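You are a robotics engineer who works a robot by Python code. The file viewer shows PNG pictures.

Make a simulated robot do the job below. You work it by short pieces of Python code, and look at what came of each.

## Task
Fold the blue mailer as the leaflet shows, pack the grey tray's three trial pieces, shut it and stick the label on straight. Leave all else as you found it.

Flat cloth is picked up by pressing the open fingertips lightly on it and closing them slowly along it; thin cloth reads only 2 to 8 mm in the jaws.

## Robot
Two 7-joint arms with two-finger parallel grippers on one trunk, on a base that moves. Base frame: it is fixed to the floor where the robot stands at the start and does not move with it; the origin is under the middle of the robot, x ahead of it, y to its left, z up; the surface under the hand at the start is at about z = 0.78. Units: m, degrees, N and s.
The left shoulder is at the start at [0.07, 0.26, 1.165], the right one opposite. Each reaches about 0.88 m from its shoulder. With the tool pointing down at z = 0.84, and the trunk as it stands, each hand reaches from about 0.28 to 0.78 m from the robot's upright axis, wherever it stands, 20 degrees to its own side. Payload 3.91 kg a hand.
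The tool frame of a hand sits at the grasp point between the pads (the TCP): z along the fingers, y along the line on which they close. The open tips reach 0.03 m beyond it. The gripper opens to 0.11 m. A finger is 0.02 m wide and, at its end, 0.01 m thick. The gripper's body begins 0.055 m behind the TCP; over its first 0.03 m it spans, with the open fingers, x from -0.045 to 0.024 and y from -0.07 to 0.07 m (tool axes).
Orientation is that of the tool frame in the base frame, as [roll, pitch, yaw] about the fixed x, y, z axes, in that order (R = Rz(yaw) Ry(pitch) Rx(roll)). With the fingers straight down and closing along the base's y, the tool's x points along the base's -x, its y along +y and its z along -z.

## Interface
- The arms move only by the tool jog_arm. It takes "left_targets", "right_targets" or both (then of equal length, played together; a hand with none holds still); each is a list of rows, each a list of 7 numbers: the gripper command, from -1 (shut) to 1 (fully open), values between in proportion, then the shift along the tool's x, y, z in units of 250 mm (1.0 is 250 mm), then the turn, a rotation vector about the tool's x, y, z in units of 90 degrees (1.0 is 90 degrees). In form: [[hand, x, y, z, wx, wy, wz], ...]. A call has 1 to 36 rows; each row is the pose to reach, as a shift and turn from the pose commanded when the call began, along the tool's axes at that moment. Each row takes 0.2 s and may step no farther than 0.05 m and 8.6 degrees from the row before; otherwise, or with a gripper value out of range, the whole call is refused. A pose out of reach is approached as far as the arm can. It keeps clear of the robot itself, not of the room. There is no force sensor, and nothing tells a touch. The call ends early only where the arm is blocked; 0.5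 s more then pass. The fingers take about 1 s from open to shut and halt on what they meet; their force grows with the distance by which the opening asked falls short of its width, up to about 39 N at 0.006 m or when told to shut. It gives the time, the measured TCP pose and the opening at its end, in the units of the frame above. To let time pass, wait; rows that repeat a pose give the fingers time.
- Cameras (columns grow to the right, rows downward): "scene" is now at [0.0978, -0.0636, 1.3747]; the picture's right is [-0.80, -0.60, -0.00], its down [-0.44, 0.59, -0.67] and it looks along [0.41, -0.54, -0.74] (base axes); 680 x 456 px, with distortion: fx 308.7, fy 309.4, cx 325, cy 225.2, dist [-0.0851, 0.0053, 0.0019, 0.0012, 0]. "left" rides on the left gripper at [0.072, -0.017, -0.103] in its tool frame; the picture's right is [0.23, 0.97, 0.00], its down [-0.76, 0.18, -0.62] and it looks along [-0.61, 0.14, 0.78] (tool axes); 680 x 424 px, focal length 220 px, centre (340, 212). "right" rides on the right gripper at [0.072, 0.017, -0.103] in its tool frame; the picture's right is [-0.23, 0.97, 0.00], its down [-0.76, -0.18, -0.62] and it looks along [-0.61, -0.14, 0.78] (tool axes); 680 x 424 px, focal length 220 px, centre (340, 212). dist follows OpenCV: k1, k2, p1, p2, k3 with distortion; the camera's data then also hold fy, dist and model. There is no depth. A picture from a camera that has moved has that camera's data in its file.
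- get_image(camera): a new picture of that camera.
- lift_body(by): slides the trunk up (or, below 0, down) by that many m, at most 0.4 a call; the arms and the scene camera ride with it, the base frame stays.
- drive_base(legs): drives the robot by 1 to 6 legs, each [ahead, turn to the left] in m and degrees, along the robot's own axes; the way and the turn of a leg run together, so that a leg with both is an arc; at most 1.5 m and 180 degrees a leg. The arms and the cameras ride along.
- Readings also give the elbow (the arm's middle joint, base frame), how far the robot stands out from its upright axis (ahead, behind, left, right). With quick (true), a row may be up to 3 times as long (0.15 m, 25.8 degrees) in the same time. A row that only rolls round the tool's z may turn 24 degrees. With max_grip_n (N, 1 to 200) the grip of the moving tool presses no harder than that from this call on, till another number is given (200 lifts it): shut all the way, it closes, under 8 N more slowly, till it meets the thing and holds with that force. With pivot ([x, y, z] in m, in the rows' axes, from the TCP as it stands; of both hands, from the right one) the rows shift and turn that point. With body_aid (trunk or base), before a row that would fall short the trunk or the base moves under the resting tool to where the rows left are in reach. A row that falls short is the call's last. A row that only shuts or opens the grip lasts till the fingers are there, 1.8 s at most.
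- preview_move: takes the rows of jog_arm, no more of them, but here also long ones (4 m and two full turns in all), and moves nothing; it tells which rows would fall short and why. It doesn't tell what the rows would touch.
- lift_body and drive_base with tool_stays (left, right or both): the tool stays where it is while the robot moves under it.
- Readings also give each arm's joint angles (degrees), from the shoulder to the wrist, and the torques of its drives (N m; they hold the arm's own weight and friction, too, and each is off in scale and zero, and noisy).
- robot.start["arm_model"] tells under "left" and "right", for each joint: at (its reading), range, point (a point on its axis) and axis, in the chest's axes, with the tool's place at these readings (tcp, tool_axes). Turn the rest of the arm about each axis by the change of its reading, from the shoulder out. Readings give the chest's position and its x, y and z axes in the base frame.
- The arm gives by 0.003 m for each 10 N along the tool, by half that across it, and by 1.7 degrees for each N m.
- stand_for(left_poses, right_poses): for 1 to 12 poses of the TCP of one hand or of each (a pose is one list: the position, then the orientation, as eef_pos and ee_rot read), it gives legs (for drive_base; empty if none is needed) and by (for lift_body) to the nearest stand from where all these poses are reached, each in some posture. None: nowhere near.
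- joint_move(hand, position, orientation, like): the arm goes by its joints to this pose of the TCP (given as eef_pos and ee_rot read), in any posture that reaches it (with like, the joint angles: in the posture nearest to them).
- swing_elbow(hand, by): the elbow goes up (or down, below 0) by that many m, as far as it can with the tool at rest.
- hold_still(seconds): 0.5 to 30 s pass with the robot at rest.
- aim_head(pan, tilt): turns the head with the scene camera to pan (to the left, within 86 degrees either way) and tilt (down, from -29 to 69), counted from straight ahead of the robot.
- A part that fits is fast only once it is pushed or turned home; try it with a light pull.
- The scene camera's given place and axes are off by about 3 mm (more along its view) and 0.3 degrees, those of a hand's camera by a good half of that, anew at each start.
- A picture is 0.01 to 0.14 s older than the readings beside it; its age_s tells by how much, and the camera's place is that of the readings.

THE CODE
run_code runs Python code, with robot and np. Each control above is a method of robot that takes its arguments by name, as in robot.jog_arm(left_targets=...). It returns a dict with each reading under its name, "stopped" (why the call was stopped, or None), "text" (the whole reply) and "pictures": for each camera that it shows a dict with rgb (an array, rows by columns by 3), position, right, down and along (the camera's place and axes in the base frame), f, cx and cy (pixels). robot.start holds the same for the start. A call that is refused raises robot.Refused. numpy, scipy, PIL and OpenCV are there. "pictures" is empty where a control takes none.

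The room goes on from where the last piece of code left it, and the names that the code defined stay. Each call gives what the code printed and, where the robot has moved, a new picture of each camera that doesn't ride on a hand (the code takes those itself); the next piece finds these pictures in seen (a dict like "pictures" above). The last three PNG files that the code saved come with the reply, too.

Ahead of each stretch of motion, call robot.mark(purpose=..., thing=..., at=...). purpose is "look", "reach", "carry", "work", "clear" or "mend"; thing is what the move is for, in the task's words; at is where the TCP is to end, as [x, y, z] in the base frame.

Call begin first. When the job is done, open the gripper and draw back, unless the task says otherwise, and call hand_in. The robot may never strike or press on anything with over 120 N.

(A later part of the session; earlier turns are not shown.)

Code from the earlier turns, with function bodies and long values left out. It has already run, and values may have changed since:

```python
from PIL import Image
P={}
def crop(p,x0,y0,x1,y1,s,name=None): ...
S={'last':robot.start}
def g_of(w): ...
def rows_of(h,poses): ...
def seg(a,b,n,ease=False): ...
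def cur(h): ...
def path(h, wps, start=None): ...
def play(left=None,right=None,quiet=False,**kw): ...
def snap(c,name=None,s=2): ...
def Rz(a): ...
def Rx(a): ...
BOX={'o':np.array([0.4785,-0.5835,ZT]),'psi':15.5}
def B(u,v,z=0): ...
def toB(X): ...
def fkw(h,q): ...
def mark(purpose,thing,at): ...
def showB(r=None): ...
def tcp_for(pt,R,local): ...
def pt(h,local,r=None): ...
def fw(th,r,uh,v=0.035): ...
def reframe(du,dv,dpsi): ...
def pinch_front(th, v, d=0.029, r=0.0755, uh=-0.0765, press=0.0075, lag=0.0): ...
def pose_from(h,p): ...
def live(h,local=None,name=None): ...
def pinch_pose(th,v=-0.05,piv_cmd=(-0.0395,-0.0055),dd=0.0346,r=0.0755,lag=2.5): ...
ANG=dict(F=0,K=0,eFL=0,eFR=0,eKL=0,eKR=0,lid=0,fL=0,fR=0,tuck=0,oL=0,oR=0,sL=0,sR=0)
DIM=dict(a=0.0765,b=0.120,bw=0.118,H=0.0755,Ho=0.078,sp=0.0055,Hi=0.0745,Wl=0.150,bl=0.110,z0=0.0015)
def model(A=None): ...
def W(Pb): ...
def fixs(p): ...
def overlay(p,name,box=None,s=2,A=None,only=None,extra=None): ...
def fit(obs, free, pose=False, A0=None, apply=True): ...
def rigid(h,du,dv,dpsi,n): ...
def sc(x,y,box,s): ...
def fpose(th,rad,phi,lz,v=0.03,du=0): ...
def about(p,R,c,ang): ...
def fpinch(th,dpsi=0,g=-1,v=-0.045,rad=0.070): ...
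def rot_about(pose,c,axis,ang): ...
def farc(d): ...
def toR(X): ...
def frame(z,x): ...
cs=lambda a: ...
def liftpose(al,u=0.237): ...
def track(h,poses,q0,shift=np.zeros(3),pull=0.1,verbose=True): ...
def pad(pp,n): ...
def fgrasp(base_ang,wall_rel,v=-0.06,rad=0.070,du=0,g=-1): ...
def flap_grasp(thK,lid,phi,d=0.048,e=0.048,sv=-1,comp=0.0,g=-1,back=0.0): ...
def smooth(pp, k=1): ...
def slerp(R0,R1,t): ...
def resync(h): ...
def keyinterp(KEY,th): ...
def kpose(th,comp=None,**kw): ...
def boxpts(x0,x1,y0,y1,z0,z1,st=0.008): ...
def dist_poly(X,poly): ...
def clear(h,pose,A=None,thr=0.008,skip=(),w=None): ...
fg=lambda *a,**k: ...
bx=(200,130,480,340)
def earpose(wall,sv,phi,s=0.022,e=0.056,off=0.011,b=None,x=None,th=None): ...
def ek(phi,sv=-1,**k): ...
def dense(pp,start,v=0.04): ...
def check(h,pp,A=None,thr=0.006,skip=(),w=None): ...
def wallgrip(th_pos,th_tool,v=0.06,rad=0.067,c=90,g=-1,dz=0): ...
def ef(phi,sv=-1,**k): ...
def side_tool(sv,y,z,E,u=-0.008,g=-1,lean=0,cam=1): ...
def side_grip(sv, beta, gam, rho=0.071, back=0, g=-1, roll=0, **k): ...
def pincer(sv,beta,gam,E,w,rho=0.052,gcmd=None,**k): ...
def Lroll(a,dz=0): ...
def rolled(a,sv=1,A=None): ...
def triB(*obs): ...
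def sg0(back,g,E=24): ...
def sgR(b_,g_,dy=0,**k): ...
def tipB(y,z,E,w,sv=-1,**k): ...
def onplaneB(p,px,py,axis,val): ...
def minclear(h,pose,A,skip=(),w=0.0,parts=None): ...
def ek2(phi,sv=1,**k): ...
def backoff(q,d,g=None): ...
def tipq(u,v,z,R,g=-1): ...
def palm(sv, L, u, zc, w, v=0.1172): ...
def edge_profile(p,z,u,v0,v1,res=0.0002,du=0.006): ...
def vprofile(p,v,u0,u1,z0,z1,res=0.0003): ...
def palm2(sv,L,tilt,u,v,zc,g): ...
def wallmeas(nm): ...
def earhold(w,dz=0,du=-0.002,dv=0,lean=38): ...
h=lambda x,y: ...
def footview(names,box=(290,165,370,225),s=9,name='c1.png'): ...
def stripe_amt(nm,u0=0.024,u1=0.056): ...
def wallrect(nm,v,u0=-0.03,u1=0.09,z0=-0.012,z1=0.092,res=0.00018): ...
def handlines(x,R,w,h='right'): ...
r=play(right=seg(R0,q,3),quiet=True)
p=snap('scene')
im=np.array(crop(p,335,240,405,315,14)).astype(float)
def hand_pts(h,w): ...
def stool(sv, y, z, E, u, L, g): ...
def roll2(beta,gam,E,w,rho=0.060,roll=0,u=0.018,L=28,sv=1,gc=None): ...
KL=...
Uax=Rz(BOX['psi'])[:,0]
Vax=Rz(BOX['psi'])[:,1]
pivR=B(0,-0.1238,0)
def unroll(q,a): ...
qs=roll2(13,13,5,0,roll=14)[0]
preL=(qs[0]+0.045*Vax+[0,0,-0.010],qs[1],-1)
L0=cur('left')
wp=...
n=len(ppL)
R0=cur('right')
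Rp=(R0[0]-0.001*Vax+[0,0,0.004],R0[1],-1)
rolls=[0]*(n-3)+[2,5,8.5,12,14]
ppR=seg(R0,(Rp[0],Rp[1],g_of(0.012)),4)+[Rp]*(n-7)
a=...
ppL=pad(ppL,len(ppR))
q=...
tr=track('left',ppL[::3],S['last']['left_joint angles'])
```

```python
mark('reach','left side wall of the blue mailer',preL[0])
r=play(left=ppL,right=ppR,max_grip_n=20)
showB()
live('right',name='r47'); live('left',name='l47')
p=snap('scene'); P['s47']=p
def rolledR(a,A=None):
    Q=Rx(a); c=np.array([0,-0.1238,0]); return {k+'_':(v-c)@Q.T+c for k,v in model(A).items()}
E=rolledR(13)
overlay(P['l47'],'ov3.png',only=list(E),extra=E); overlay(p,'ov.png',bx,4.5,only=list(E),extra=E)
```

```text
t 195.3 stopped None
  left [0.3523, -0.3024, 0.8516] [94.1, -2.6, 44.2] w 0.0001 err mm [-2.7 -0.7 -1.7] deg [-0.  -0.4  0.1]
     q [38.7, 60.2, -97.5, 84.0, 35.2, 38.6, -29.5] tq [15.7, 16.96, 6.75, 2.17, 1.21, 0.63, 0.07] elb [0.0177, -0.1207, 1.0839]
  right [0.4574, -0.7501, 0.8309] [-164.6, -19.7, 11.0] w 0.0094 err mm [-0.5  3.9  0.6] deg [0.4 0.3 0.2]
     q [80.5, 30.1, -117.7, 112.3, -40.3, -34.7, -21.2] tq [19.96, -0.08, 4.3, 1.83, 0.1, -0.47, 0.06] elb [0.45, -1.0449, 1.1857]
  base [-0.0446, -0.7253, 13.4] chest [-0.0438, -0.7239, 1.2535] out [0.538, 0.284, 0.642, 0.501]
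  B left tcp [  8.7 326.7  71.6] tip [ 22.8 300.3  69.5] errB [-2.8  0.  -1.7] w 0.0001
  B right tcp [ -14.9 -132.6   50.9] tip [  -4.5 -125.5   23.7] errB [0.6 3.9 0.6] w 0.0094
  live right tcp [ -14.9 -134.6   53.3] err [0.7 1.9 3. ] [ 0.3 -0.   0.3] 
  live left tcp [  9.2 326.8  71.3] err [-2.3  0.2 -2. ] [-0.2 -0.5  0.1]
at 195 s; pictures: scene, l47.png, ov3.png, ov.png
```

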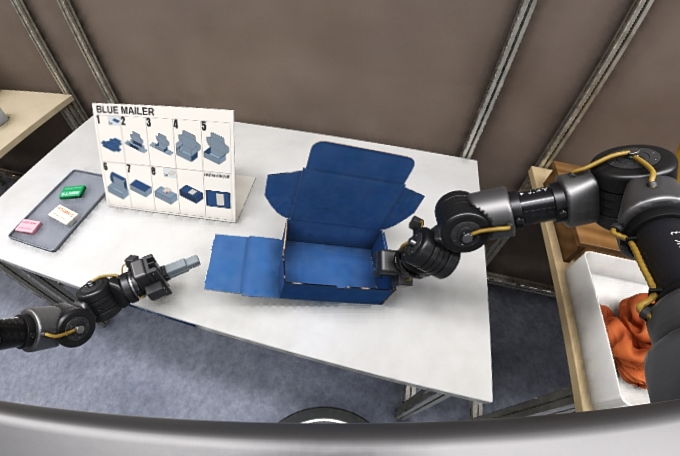

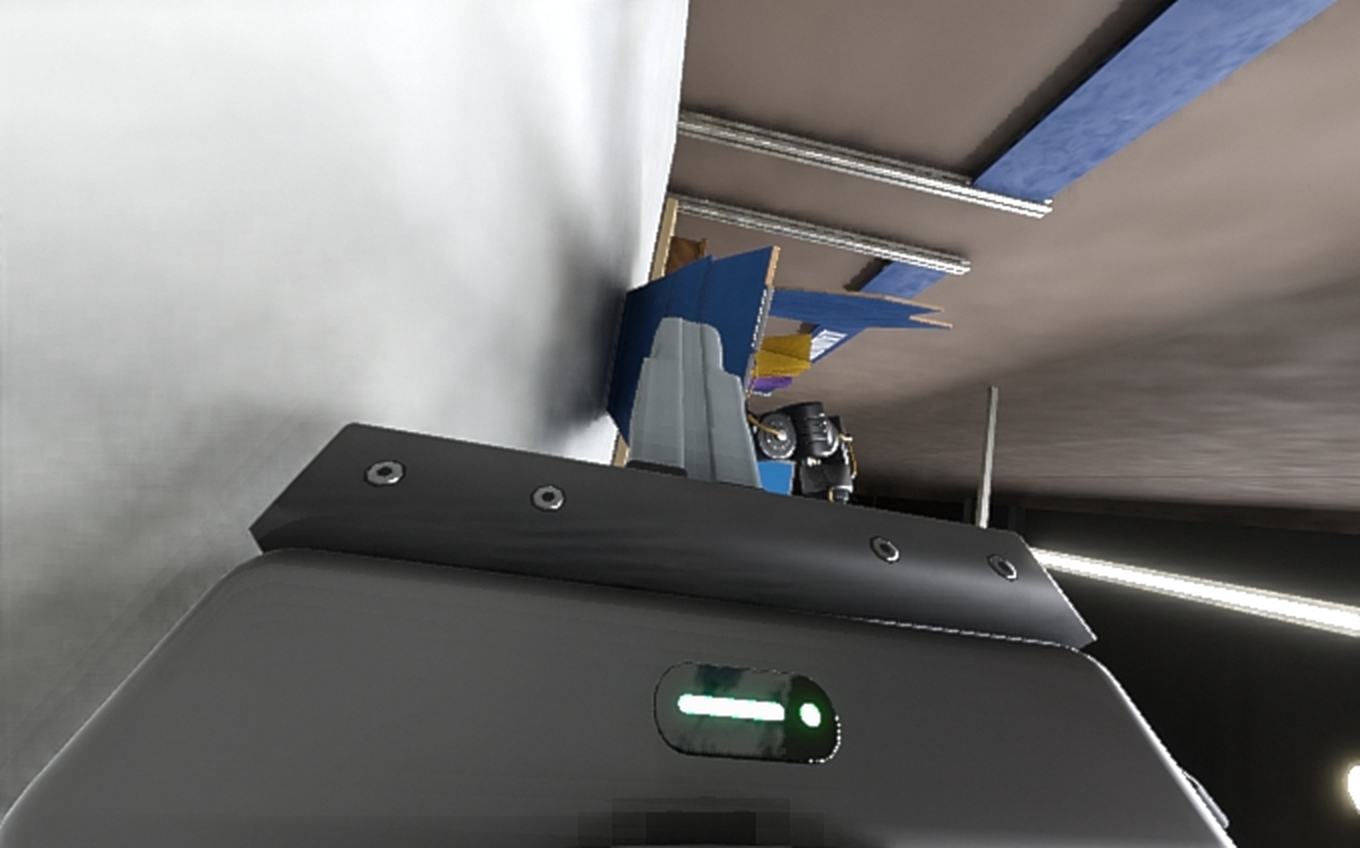

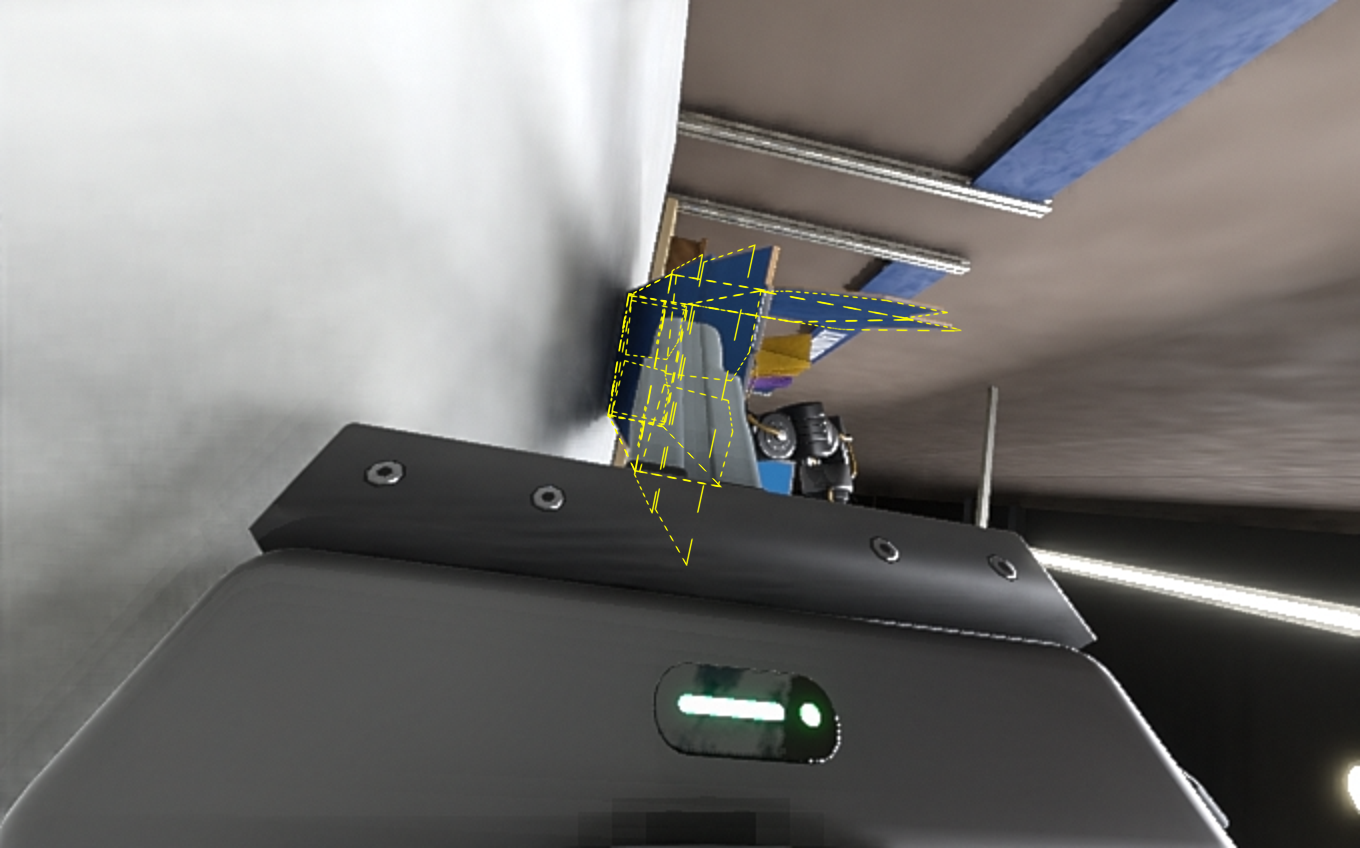

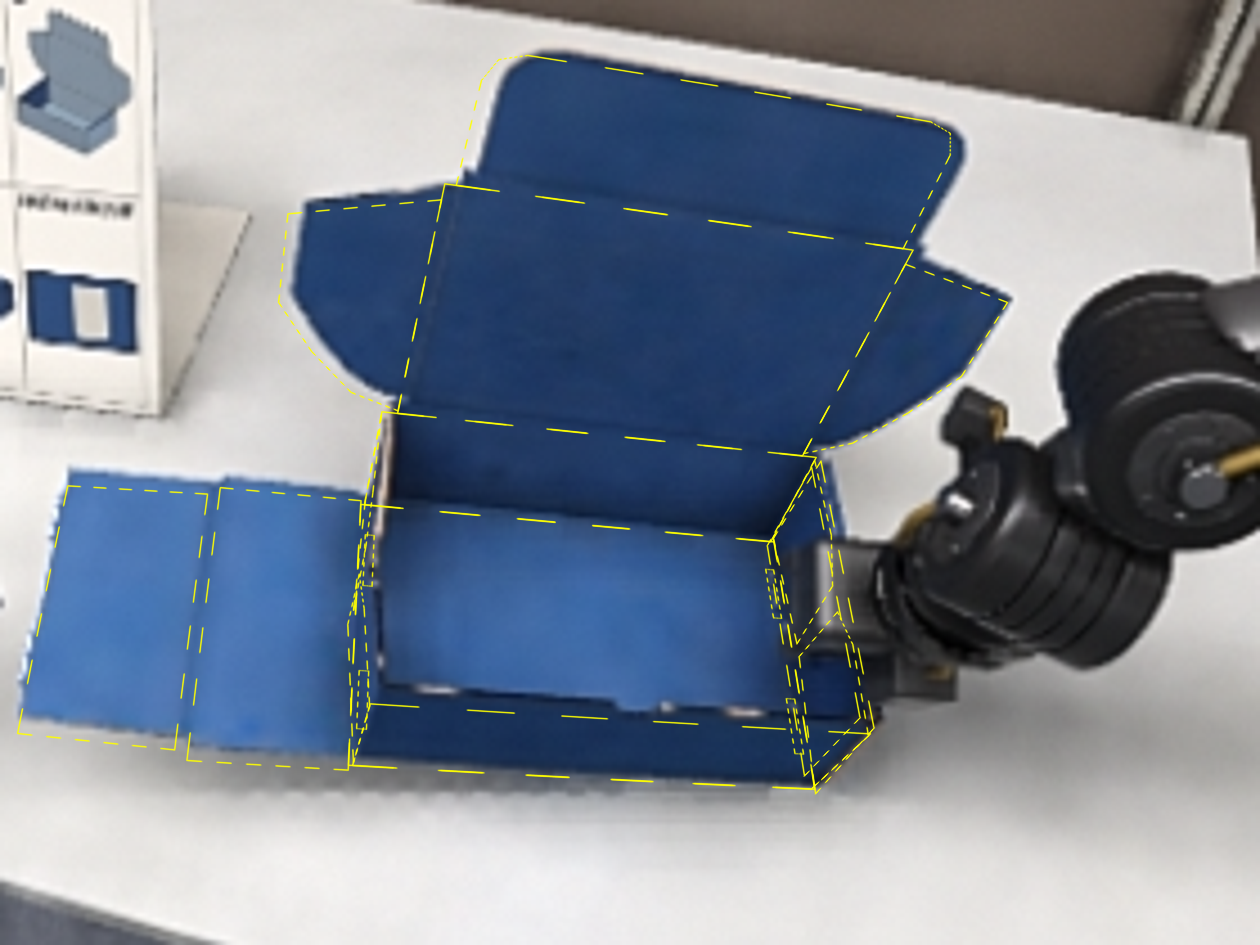

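```python
print(triB((P['l47'],*h(777,247)),(P['s47'],*sc(69,467,bx,4.5))))
print(triB((P['l47'],*h(711,256)),(P['s47'],*sc(222,478,bx,4.5))))
KL=[(15,15,5,0.0,14),(19,24,7,0.0,12),(24,36,10,0.008,8),(30,50,14,0.024,4),(37,64,19,0.042,1),(45,80,24,0.058,0),(53,96,30,0.072,0),(62,113,35,0.08,0),(71,128,39,0.084,0),(80,141,43,0.083,0),(87,151,47,None,0),(90,160,52,None,0)]
pp=[]; Rk=[]
q0=roll2(*KL[0][:4],roll=14)[0]
pp=[(preL[0]-0.025*Vax+[0,0,0.006],q0[1],-1),(q0[0]+[0,0,-0.006]-0.001*Vax,q0[1],-1),q0]; Rk=[14]*3
for b,g,E,w,ro in KL[1:]:
    q,Apt,w=roll2(b,g,E,w,roll=ro); s_=dense([q],pp[-1],0.03); Rk+=list(np.linspace(Rk[-1],ro,len(s_)+1)[1:]); pp+=s_
    print(b,g,np.round(toB(q[0])*1000),len(s_))
ppR=[]
for a in Rk:
    q=rot_about(Rp,pivR,Uax,a); ppR.append((q[0]+[0,0,-0.002-0.002*(a==0)],q[1],-1))
print(len(pp),robot.preview_move(left_targets=rows_of('left',pp),right_targets=rows_of('right',ppR))['text'])
```

```text
(array([ 73.8, 260.6, 101.9]), [array([ 1.26, -0.94]), array([0.17, 0.48])])
(array([ 80.1, 185.4,  79.3]), [array([ 0.53, -0.46]), array([0.06, 0.31])])
19 24 [ 11. 278.  96.] 1
24 36 [ 11. 273.  95.] 1
30 50 [ 11. 264.  92.] 1
37 64 [ 11. 250.  90.] 1
45 80 [ 11. 231.  97.] 1
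53 96 [ 11. 211. 104.] 1
62 113 [ 11. 187. 107.] 1
71 128 [ 11. 161. 110.] 1
80 141 [ 11. 136. 110.] 1
87 151 [ 11. 116. 110.] 1
90 160 [ 11. 110. 103.] 1
14 every row is in reach
at 195 s; pictures: scene
```

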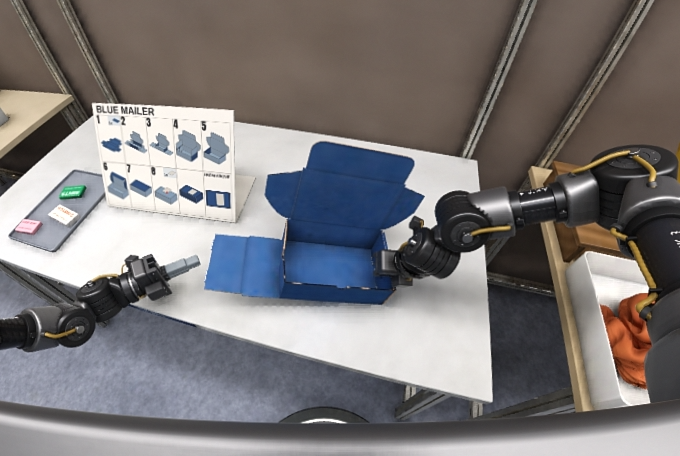

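```python
def rho_of(g,E): return 0.060-0.008*np.clip(((g-E)-80)/20,0,1)
KL=[(15,15,5,0.0,14),(19,24,7,0.0,12),(24,36,10,0.008,8.5),(30,50,14,0.024,5),(37,64,19,0.040,2),(45,80,24,0.054,0),(53,96,30,0.066,0),(62,113,35,0.073,0),(71,128,39,0.076,0)]
q0=roll2(*KL[0][:4],roll=14)[0]
pp=[(preL[0]-0.024*Vax+[0,0,0.008],q0[1],-1),(q0[0]+[0,0,-0.007]-0.001*Vax,q0[1],-1),(q0[0]-0.001*Vax,q0[1],-1)]; Rk=[14]*3
for b,g,E,w,ro in KL[1:]:
    q,Apt,w=roll2(b,g,E,w,roll=ro,rho=rho_of(g,E)); s_=dense([q],pp[-1],0.02); Rk+=list(np.linspace(Rk[-1],ro,len(s_)+1)[1:]); pp+=s_
ppR=[]
for a in Rk:
    q=rot_about(Rp,pivR,Uax,a); ppR.append((q[0]+[0,0,-0.002-0.002*(a==0)],q[1],-1))
mark('work','left side wall of the blue mailer',pp[-1][0])
r=play(left=pp,right=ppR,max_grip_n=20)
showB()
ANG.update(oL=71,sL=57,F=88.5)
live('right',name='r48'); live('left',name='l48')
p=snap('scene'); P['s48']=p
overlay(P['r48'],'ov2.png'); overlay(P['l48'],'ov3.png'); overlay(p,'ov.png',bx,4.5)
```

```text
t 198.5 stopped None
  left [0.3985, -0.4613, 0.8913] [124.9, -17.2, 39.3] w 0.0758 err mm [-2.7  0.   1.3] deg [-0.5 -0.4  0.5]
     q [62.3, 52.4, -103.9, 117.3, -0.6, -22.0, -44.2] tq [19.8, 6.0, 9.17, 3.81, 1.14, 0.53, 0.07] elb [0.1155, -0.1301, 1.1268]
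  right [0.4531, -0.7392, 0.8339] [-179.7, -20.3, 16.0] w 0.0094 err mm [-1.2  2.3  4.1] deg [ 0.2  0.3 -0. ]
     q [84.0, 16.2, -119.5, 109.5, -60.9, -35.7, -2.2] tq [17.62, -0.56, 2.38, 2.12, -0.1, 0.71, -0.11] elb [0.4618, -0.9539, 1.1994]
  base [-0.0446, -0.7252, 13.4] chest [-0.0453, -0.7238, 1.2532] out [0.535, 0.284, 0.614, 0.41]
  B left tcp [  8.9 161.2 111.3] tip [ 23.2 140.6  94.9] errB [-2.6  0.8  1.3] w 0.0758
  B right tcp [ -16.  -120.9   53.9] tip [  -5.6 -120.8   25.8] errB [-0.5  2.6  4.1] w 0.0094
  live right tcp [ -16.7 -119.8   52.5] err [-1.2  3.7  2.7] [ 0.2  0.1 -0.1] 
  live left tcp [ 10.7 162.7 112.2] err [-0.7  2.3  2.2] [-0.4 -0.3  0.5]
at 198 s; pictures: scene, ov2.png, ov3.png, ov.png
```

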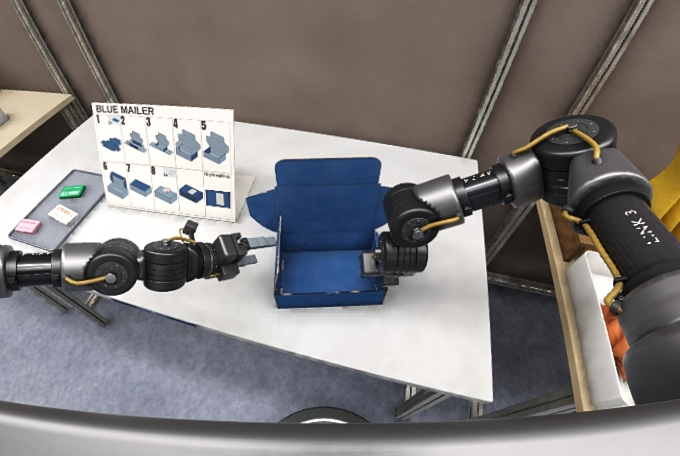

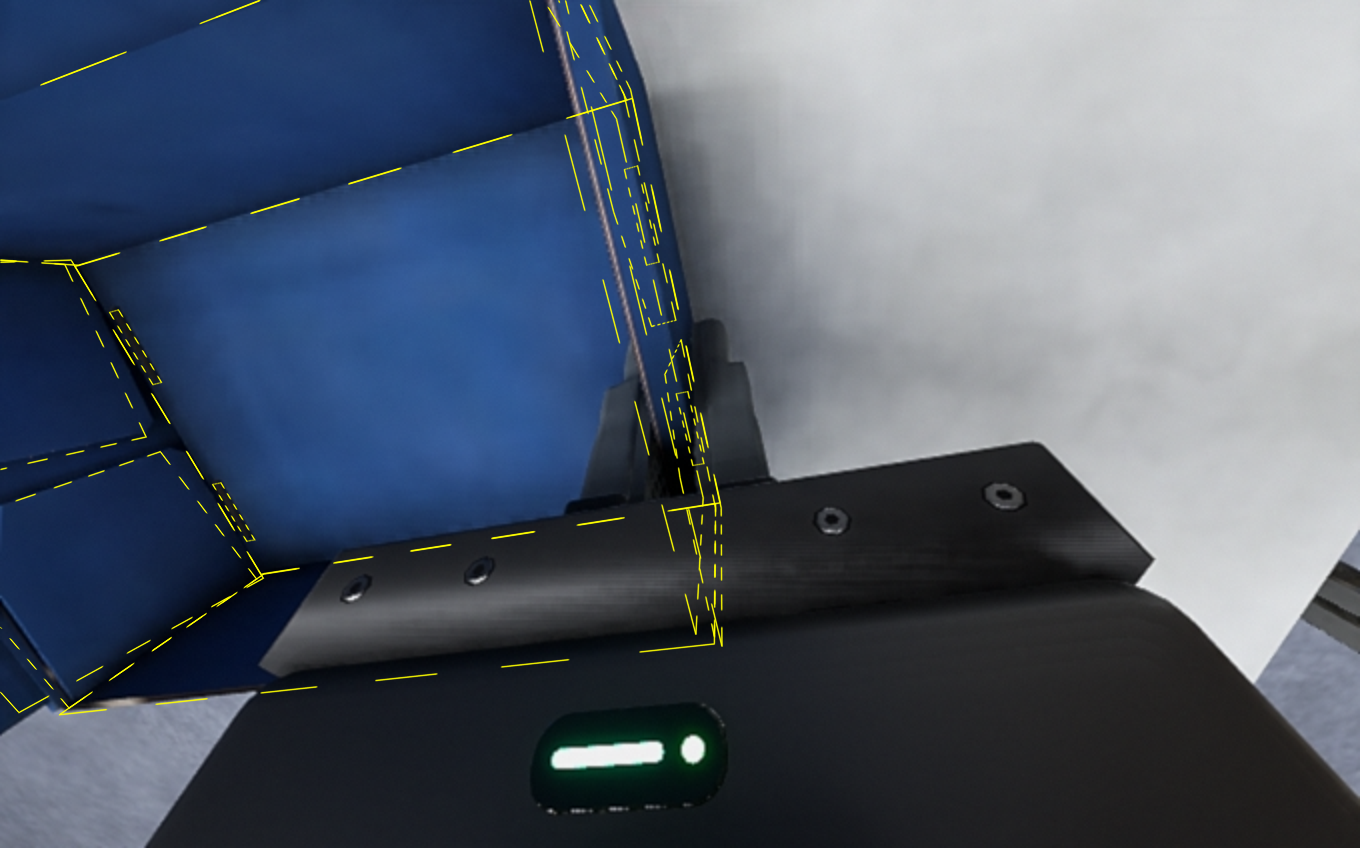

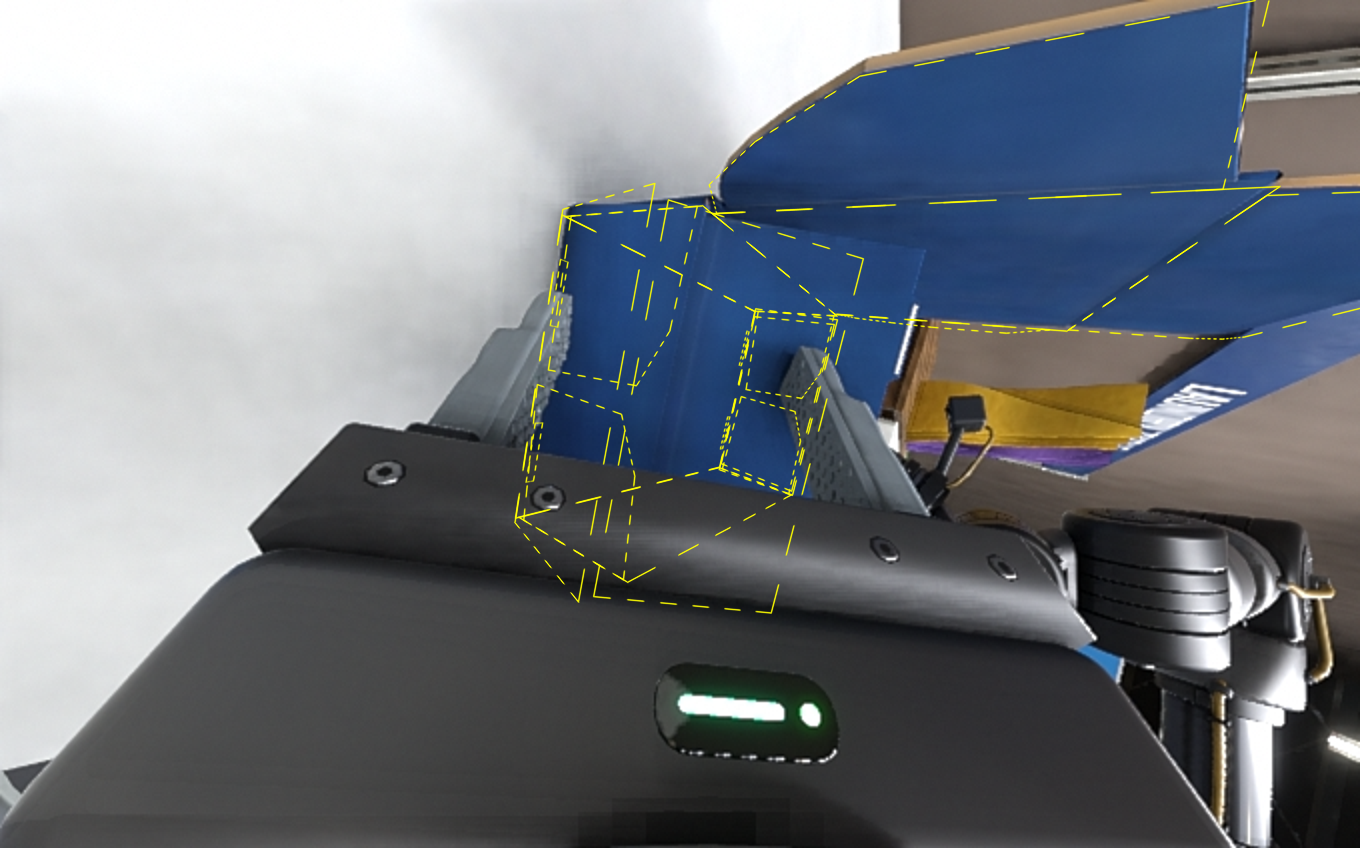

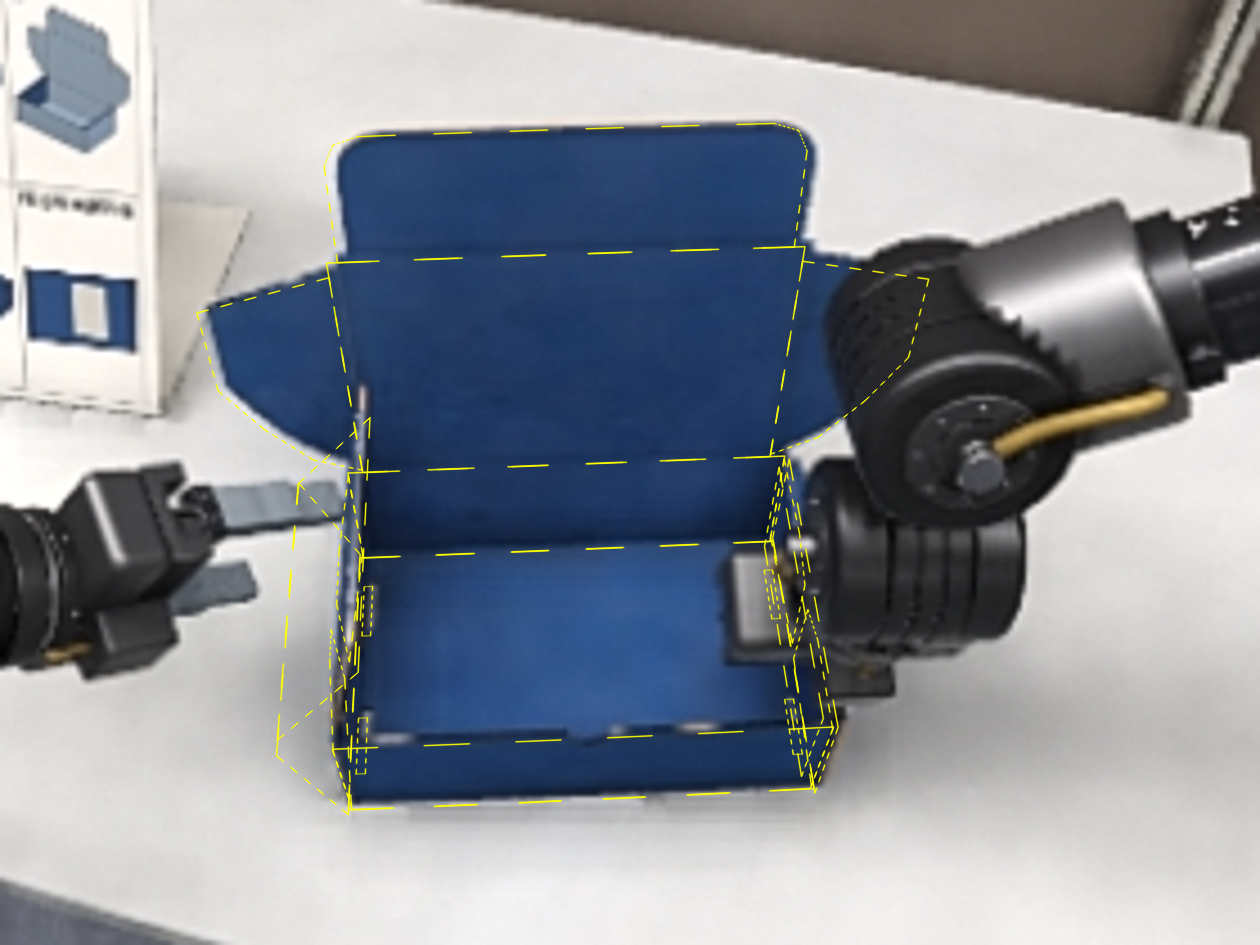

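```python
l,s,rr=P['l48'],P['s48'],P['r48']
print('edge corner',triB((l,*h(924,250)),(s,*sc(363,386,bx,4.5))))
print('outer top back',onplaneB(l,*h(700,200),0,0.078),'foot back',onplaneB(l,*h(565,207),0,0.078),onplaneB(l,*h(565,207),1,0.121))
print('front wall top-left',triB((rr,*h(75,707)),(s,*sc(340,740,bx,4.5))))
x,R=pose_from('left',l); print('B outer corner',np.round(toB(x+R@np.array([-0.008,0.038+0.009,0.029]))*1000,1),np.round(toB(x+R@np.array([-0.008,-0.038-0.009,0.029]))*1000,1))
crop(l,260,80,480,260,6,'c1.png')
```

```text
edge corner (array([ 74.8, 100.5, 156. ]), [array([ 0.56, -0.46]), array([0.04, 0.2 ])])
outer top back [ 78.  132.9  85.2] foot back [ 78.  125.    8.9] [ 79.5 121.    4.2]
front wall top-left (array([-75.8, 113.5,  76.5]), [array([-4.54, -0.35]), array([0.51, 0.93])])
B outer corner [ 17.6 110.5 130.7] [ 17.6 169.1  57.2]
at 198 s; pictures: c1.png
```

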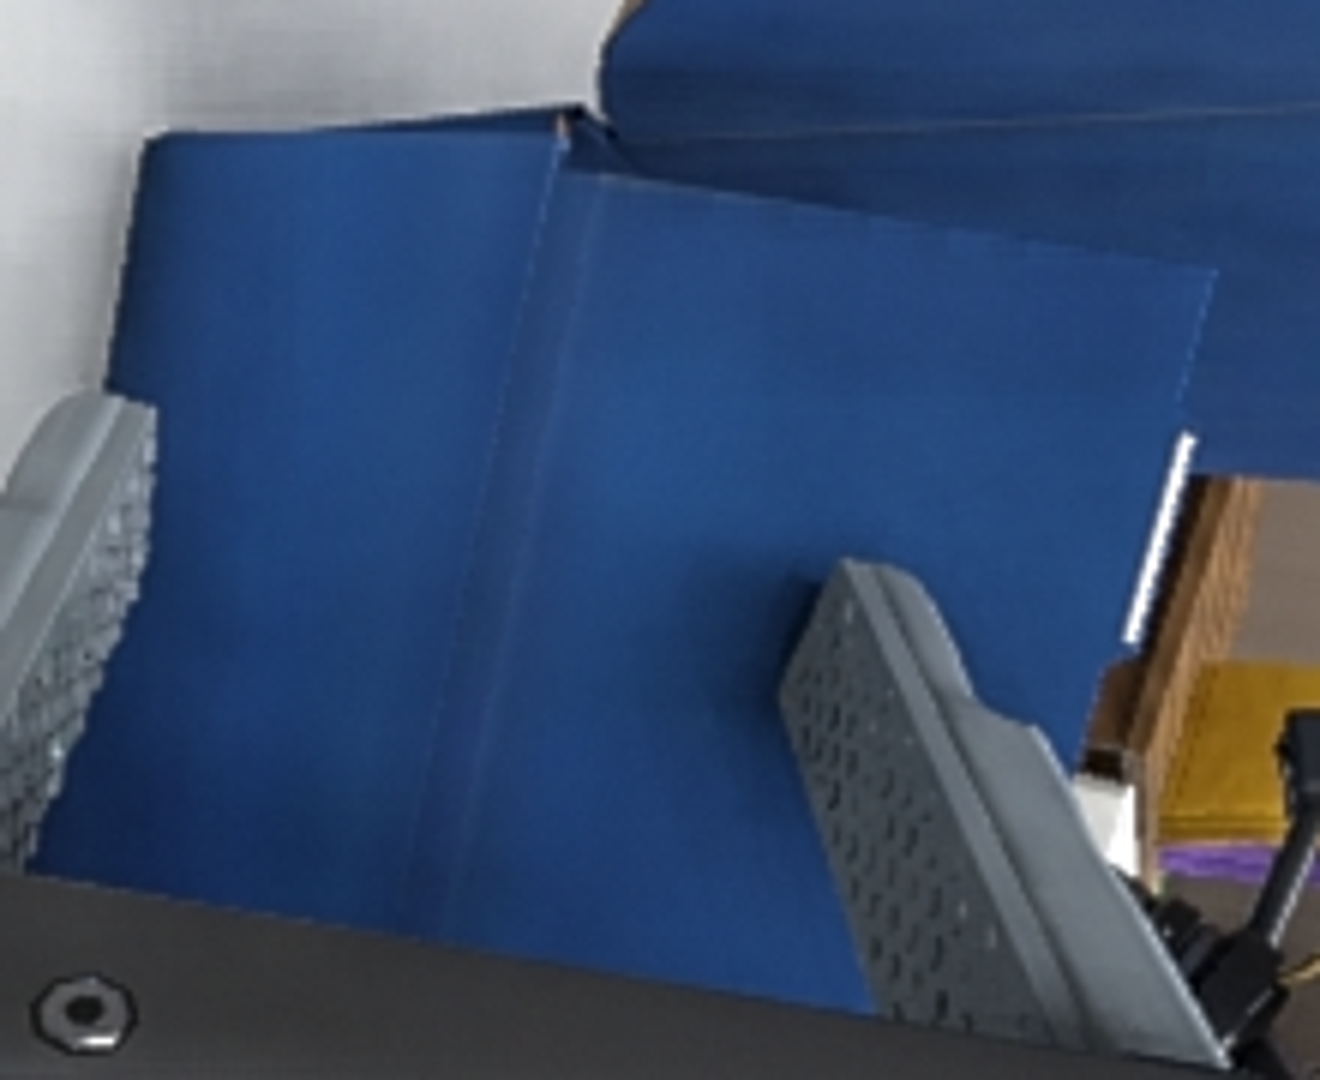

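```python
K2=[(114,40,.047),(126,42,.047),(138,44,.044),(150,48,.044),(161,53,.047),(172,58,.050),(183,64,.052),(194,70,.053),(205,76,.053),(215,81,.053),(225,85,.053)]
pp=[]
for g,E,rho in K2:
    q,Apt,w=roll2(90,g,E,None,rho=rho)
    if g<180 and w<0.070: q,Apt,w=roll2(90,g,E,0.070 if g>120 else 0.073,rho=rho)
    q=(q[0]+[0,0,0.002*(g<140)]-0.001*Vax,q[1],q[2])
    d=minclear('left',q,{'oL':90,'sL':g-90},w=w,parts=('body','cam','wrist'))
    print(g,E,round(w*1000),'A',np.round(Apt*1000),np.round(toB(q[0])*1000),round(d[0]*1000),d[1]); pp.append(q)
pp=dense(pp,cur('left'),0.02); print(len(pp))
mark('work','left side wall of the blue mailer',pp[-1][0])
r=play(left=pp,max_grip_n=18)
showB()
ANG.update(oL=90,sL=132)
live('right',name='r49'); live('left',name='l49')
p=snap('scene'); P['s49']=p
overlay(P['r49'],'ov2.png'); overlay(P['l49'],'ov3.png'); overlay(p,'ov.png',bx,4.5)
```

```text
114 40 73 A [154.  64.] [ 11. 152. 113.] 63 body/iL
126 42 70 A [144.  65.] [ 11. 141. 113.] 66 body/iL
138 44 70 A [137.  62.] [ 11. 132. 109.] 60 cam/fL
150 48 70 A [132.  60.] [ 11. 124. 105.] 49 cam/fL
161 53 70 A [128.  57.] [ 11. 117. 102.] 40 cam/fL
172 58 70 A [126.  54.] [ 11. 111.  97.] 37 cam/fL
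183 64 66 A [123.  52.] [ 11. 105.  93.] 35 cam/fL
194 70 64 A [123.  48.] [ 11. 102.  87.] 33 body/iL
205 76 59 A [123.  46.] [ 11. 101.  81.] 29 body/iL
215 81 54 A [123.  43.] [ 11. 100.  76.] 26 body/iL
225 85 48 A [123.  39.] [ 11. 101.  71.] 22 body/iL
11
t 202.6 stopped None
  left [0.4168, -0.5182, 0.8503] [173.9, -27.9, 19.4] w 0.0531 err mm [-1.   0.4 -0.4] deg [-0.4 -0.1  0.4]
     q [80.8, 13.6, -112.9, 109.0, -67.1, -44.9, 7.7] tq [25.62, 1.45, 7.55, 1.19, -0.24, -0.61, 0.06] elb [0.3086, -0.3115, 1.1828]
  right [0.453, -0.7395, 0.8339] [-179.8, -20.4, 16.0] w 0.0094 err mm [-1.3  2.   4.1] deg [ 0.1  0.2 -0.1]
     q [84.0, 16.1, -119.5, 109.5, -61.2, -35.7, -1.9] tq [17.57, 0.23, 3.45, 2.53, 0.08, 0.68, -0.32] elb [0.4622, -0.9511, 1.2002]
  base [-0.0446, -0.7252, 13.4] chest [-0.0455, -0.724, 1.2527] out [0.535, 0.284, 0.388, 0.409]
  B left tcp [ 10.6 101.4  70.3] tip [24.7 99.  43.9] errB [-0.8  0.6 -0.4] w 0.0531
  B right tcp [ -16.2 -121.2   53.9] tip [  -5.7 -121.1   25.8] errB [-0.6  2.3  4.1] w 0.0094
  live right tcp [ -16.8 -120.1   52.4] err [-1.3  3.4  2.6] [ 0.1  0.1 -0.3] 
  live left tcp [ 11.2 100.7  71.4] err [-0.3 -0.1  0.6] [-0.4  0.   0.3]
at 203 s; pictures: scene, ov2.png, ov3.png, ov.png
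```

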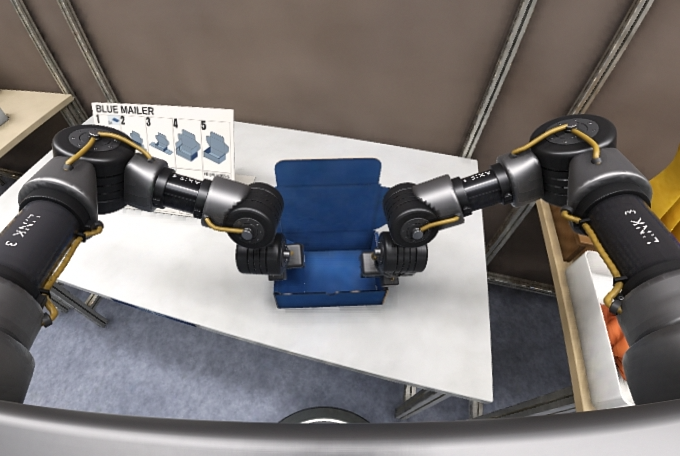

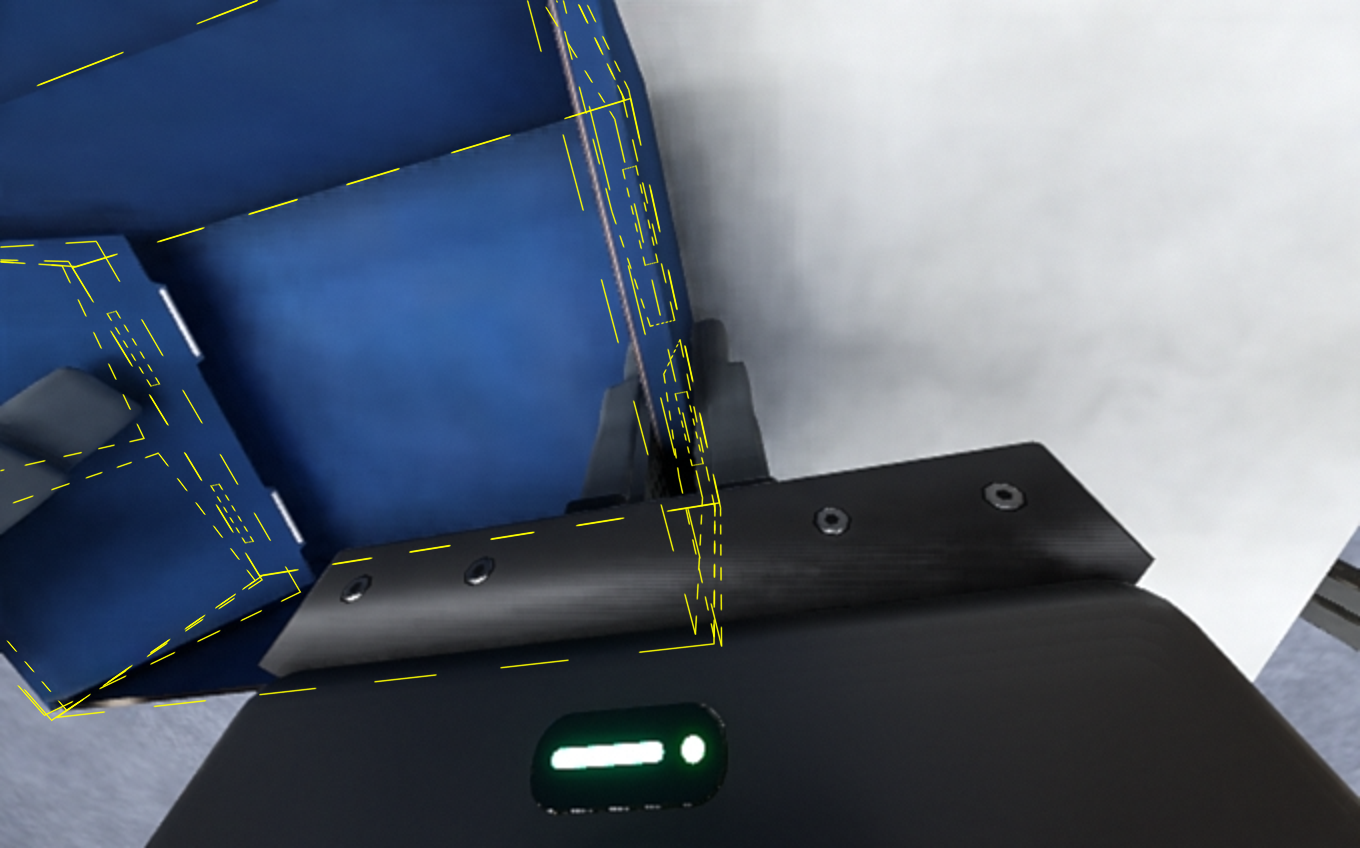

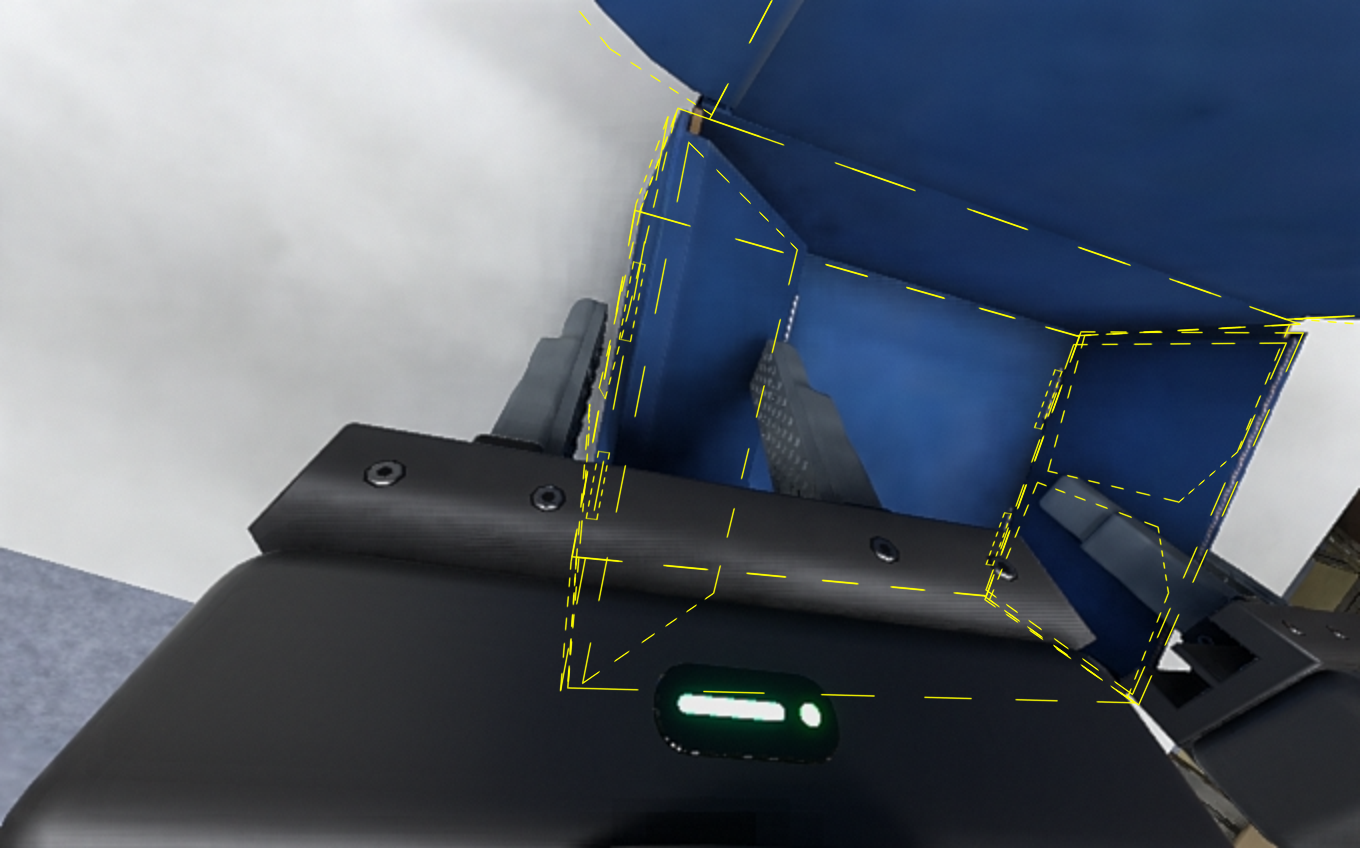

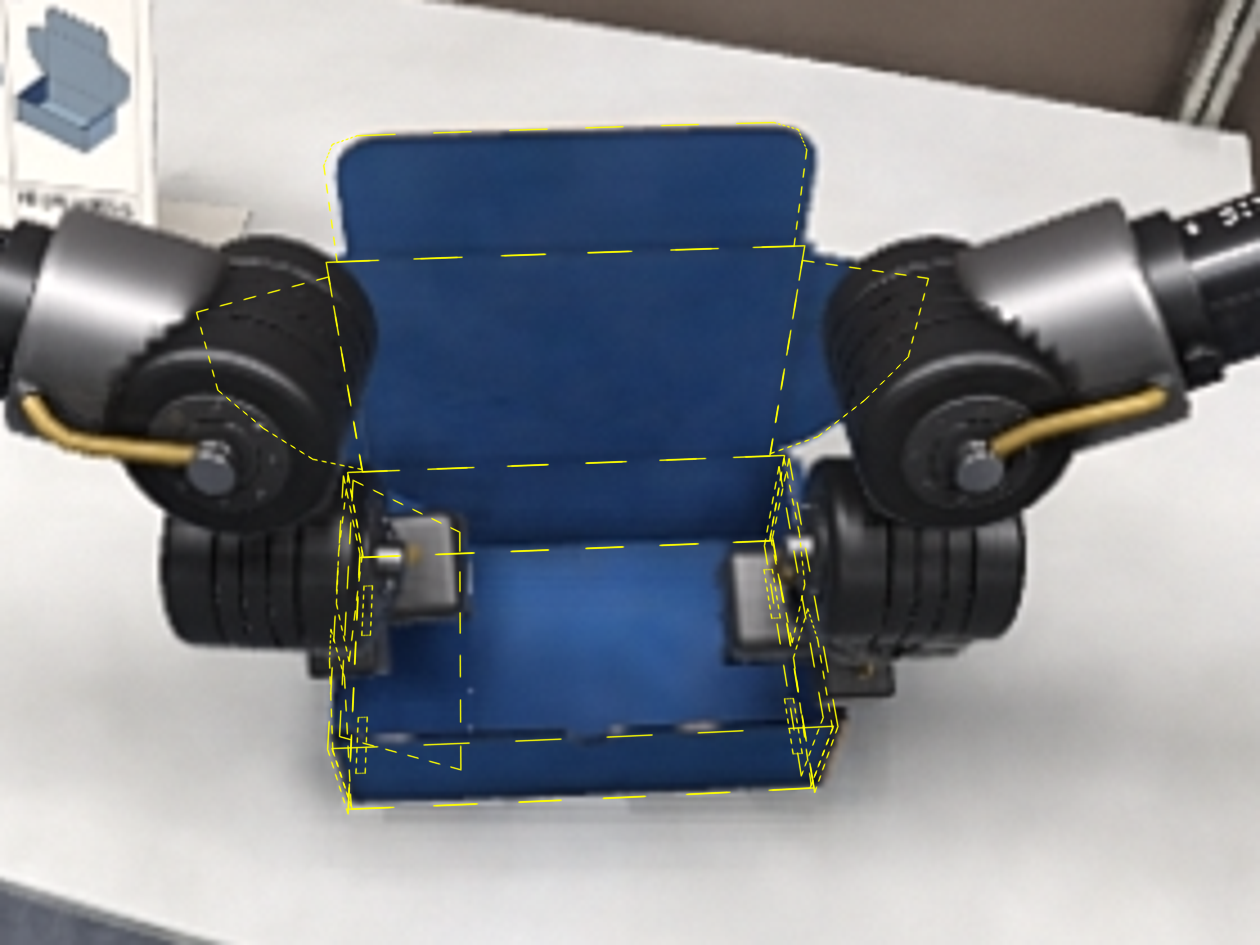

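```python
p=snap('left'); P['l50']=p
crop(p,270,30,430,250,5,'c1.png')
for z in (0.0,0.079):
  for u in (0.02,0.05):
    vs2,im2=edge_profile(p,z,u,0.10,0.135,du=0.004); bl=im2[:,2]/np.maximum(im2[:,0],1); j=len(bl)-1-np.argmax(bl[::-1]>1.5); print(z,u,round(vs2[j]*1000,1))
print('cam',np.round(toB(p['position'])*1000,1))
x,R=pose_from('left',p); print(onplaneB(p,*h(607,303),2,toB(x+R@np.array([0.008,0,0.03]))[2]),onplaneB(p,*h(771,340),2,toB(x+R@np.array([0.008,0,0.03]))[2]))
print(onplaneB(p,*h(1079,337),2,0.0025),onplaneB(p,*h(810,254),2,0.0025))
```

```text
0.0 0.02 117.2
0.0 0.05 117.2
0.079 0.02 127.2
0.079 0.05 122.0
cam [ 26.4 129.3 193.8]
[ 35.4 125.5  48.7] [35.6 69.  48.7]
[  75.8 -119.     2.5] [78.5 41.5  2.5]
at 203 s; pictures: c1.png
```

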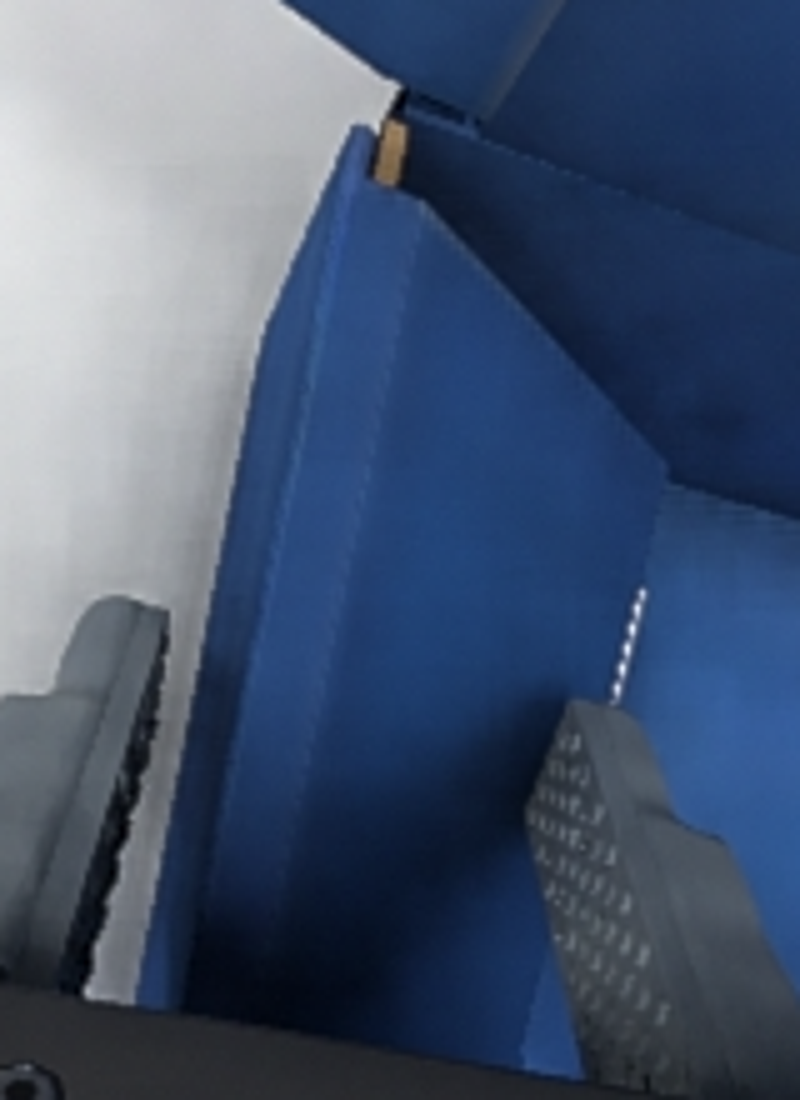

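```python
pp=[]
for g,E,rho in [(234,88,.053),(243,90,.054),(251,92,.055),(258,93,.057),(264,94,.059)]:
    q,Apt,w=roll2(90,g,E,None,rho=rho); w-=0.0015
    q=(q[0]-0.0048*Vax,q[1],g_of(w)); print(g,round(w*1000),np.round(toB(q[0])*1000,1)); pp.append(q)
qa=stool(1,0.1145,0.0165,94.5,0.018,28,g_of(0.0115))
pp+=[qa,(qa[0]+[0,0,-0.005],qa[1],qa[2])]
mark('work','left side wall of the blue mailer',pp[-1][0])
r=play(left=pp,max_grip_n=18)
showB()
live('left',local=[-0.01,0,0.03],name='l51'); live('right',name='r51')
ANG.update(sL=180)
p=snap('scene'); P['s51']=p; overlay(p,'ov.png',bx,4.5)
```

```text
234 40 [11.4 98.5 66.1]
243 34 [ 11.4 100.6  60.9]
251 28 [ 11.4 102.8  56.8]
258 22 [ 11.4 105.3  52.5]
264 16 [ 11.4 107.6  49. ]
t 204.4 stopped None
  left [0.4147, -0.5149, 0.831] [-177.3, -29.0, 14.9] w 0.0289 err mm [ 0.1 -7.3 10.2] deg [-1.8 -1.6 -0. ]
     q [81.0, 7.2, -118.1, 104.3, -71.9, -43.6, 12.0] tq [10.13, 5.93, -6.19, 0.39, -1.95, 4.13, -0.11] elb [0.3177, -0.3508, 1.1787]
  right [0.453, -0.7394, 0.8339] [-179.8, -20.4, 16.0] w 0.0094 err mm [-1.3  2.1  4.1] deg [ 0.1  0.2 -0.1]
     q [84.0, 16.0, -119.4, 109.1, -61.1, -35.5, -2.2] tq [16.82, 0.04, 2.09, 3.18, -0.53, 1.12, 0.0] elb [0.462, -0.9511, 1.2004]
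  base [-0.0445, -0.7252, 13.4] chest [-0.0444, -0.7246, 1.2526] out [0.535, 0.284, 0.35, 0.409]
  B left tcp [  9.5 105.2  51. ] tip [ 24.1 106.3  24.8] errB [-1.9 -7.  10.2] w 0.0289
  B right tcp [ -16.1 -121.1   53.9] tip [  -5.7 -121.    25.8] errB [-0.6  2.4  4.1] w 0.0094
  live left tcp [ 10.9 104.8  52.2] err [-0.5 -7.4 11.5] [-2.2 -0.9 -0.1] ('pt', array([ 16.6, 106. ,  21.2]))
  live right tcp [ -16.9 -120.    52.5] err [-1.4  3.5  2.6] [ 0.1  0.1 -0.2]
at 204 s; pictures: scene, l51.png, r51.png, ov.png
```

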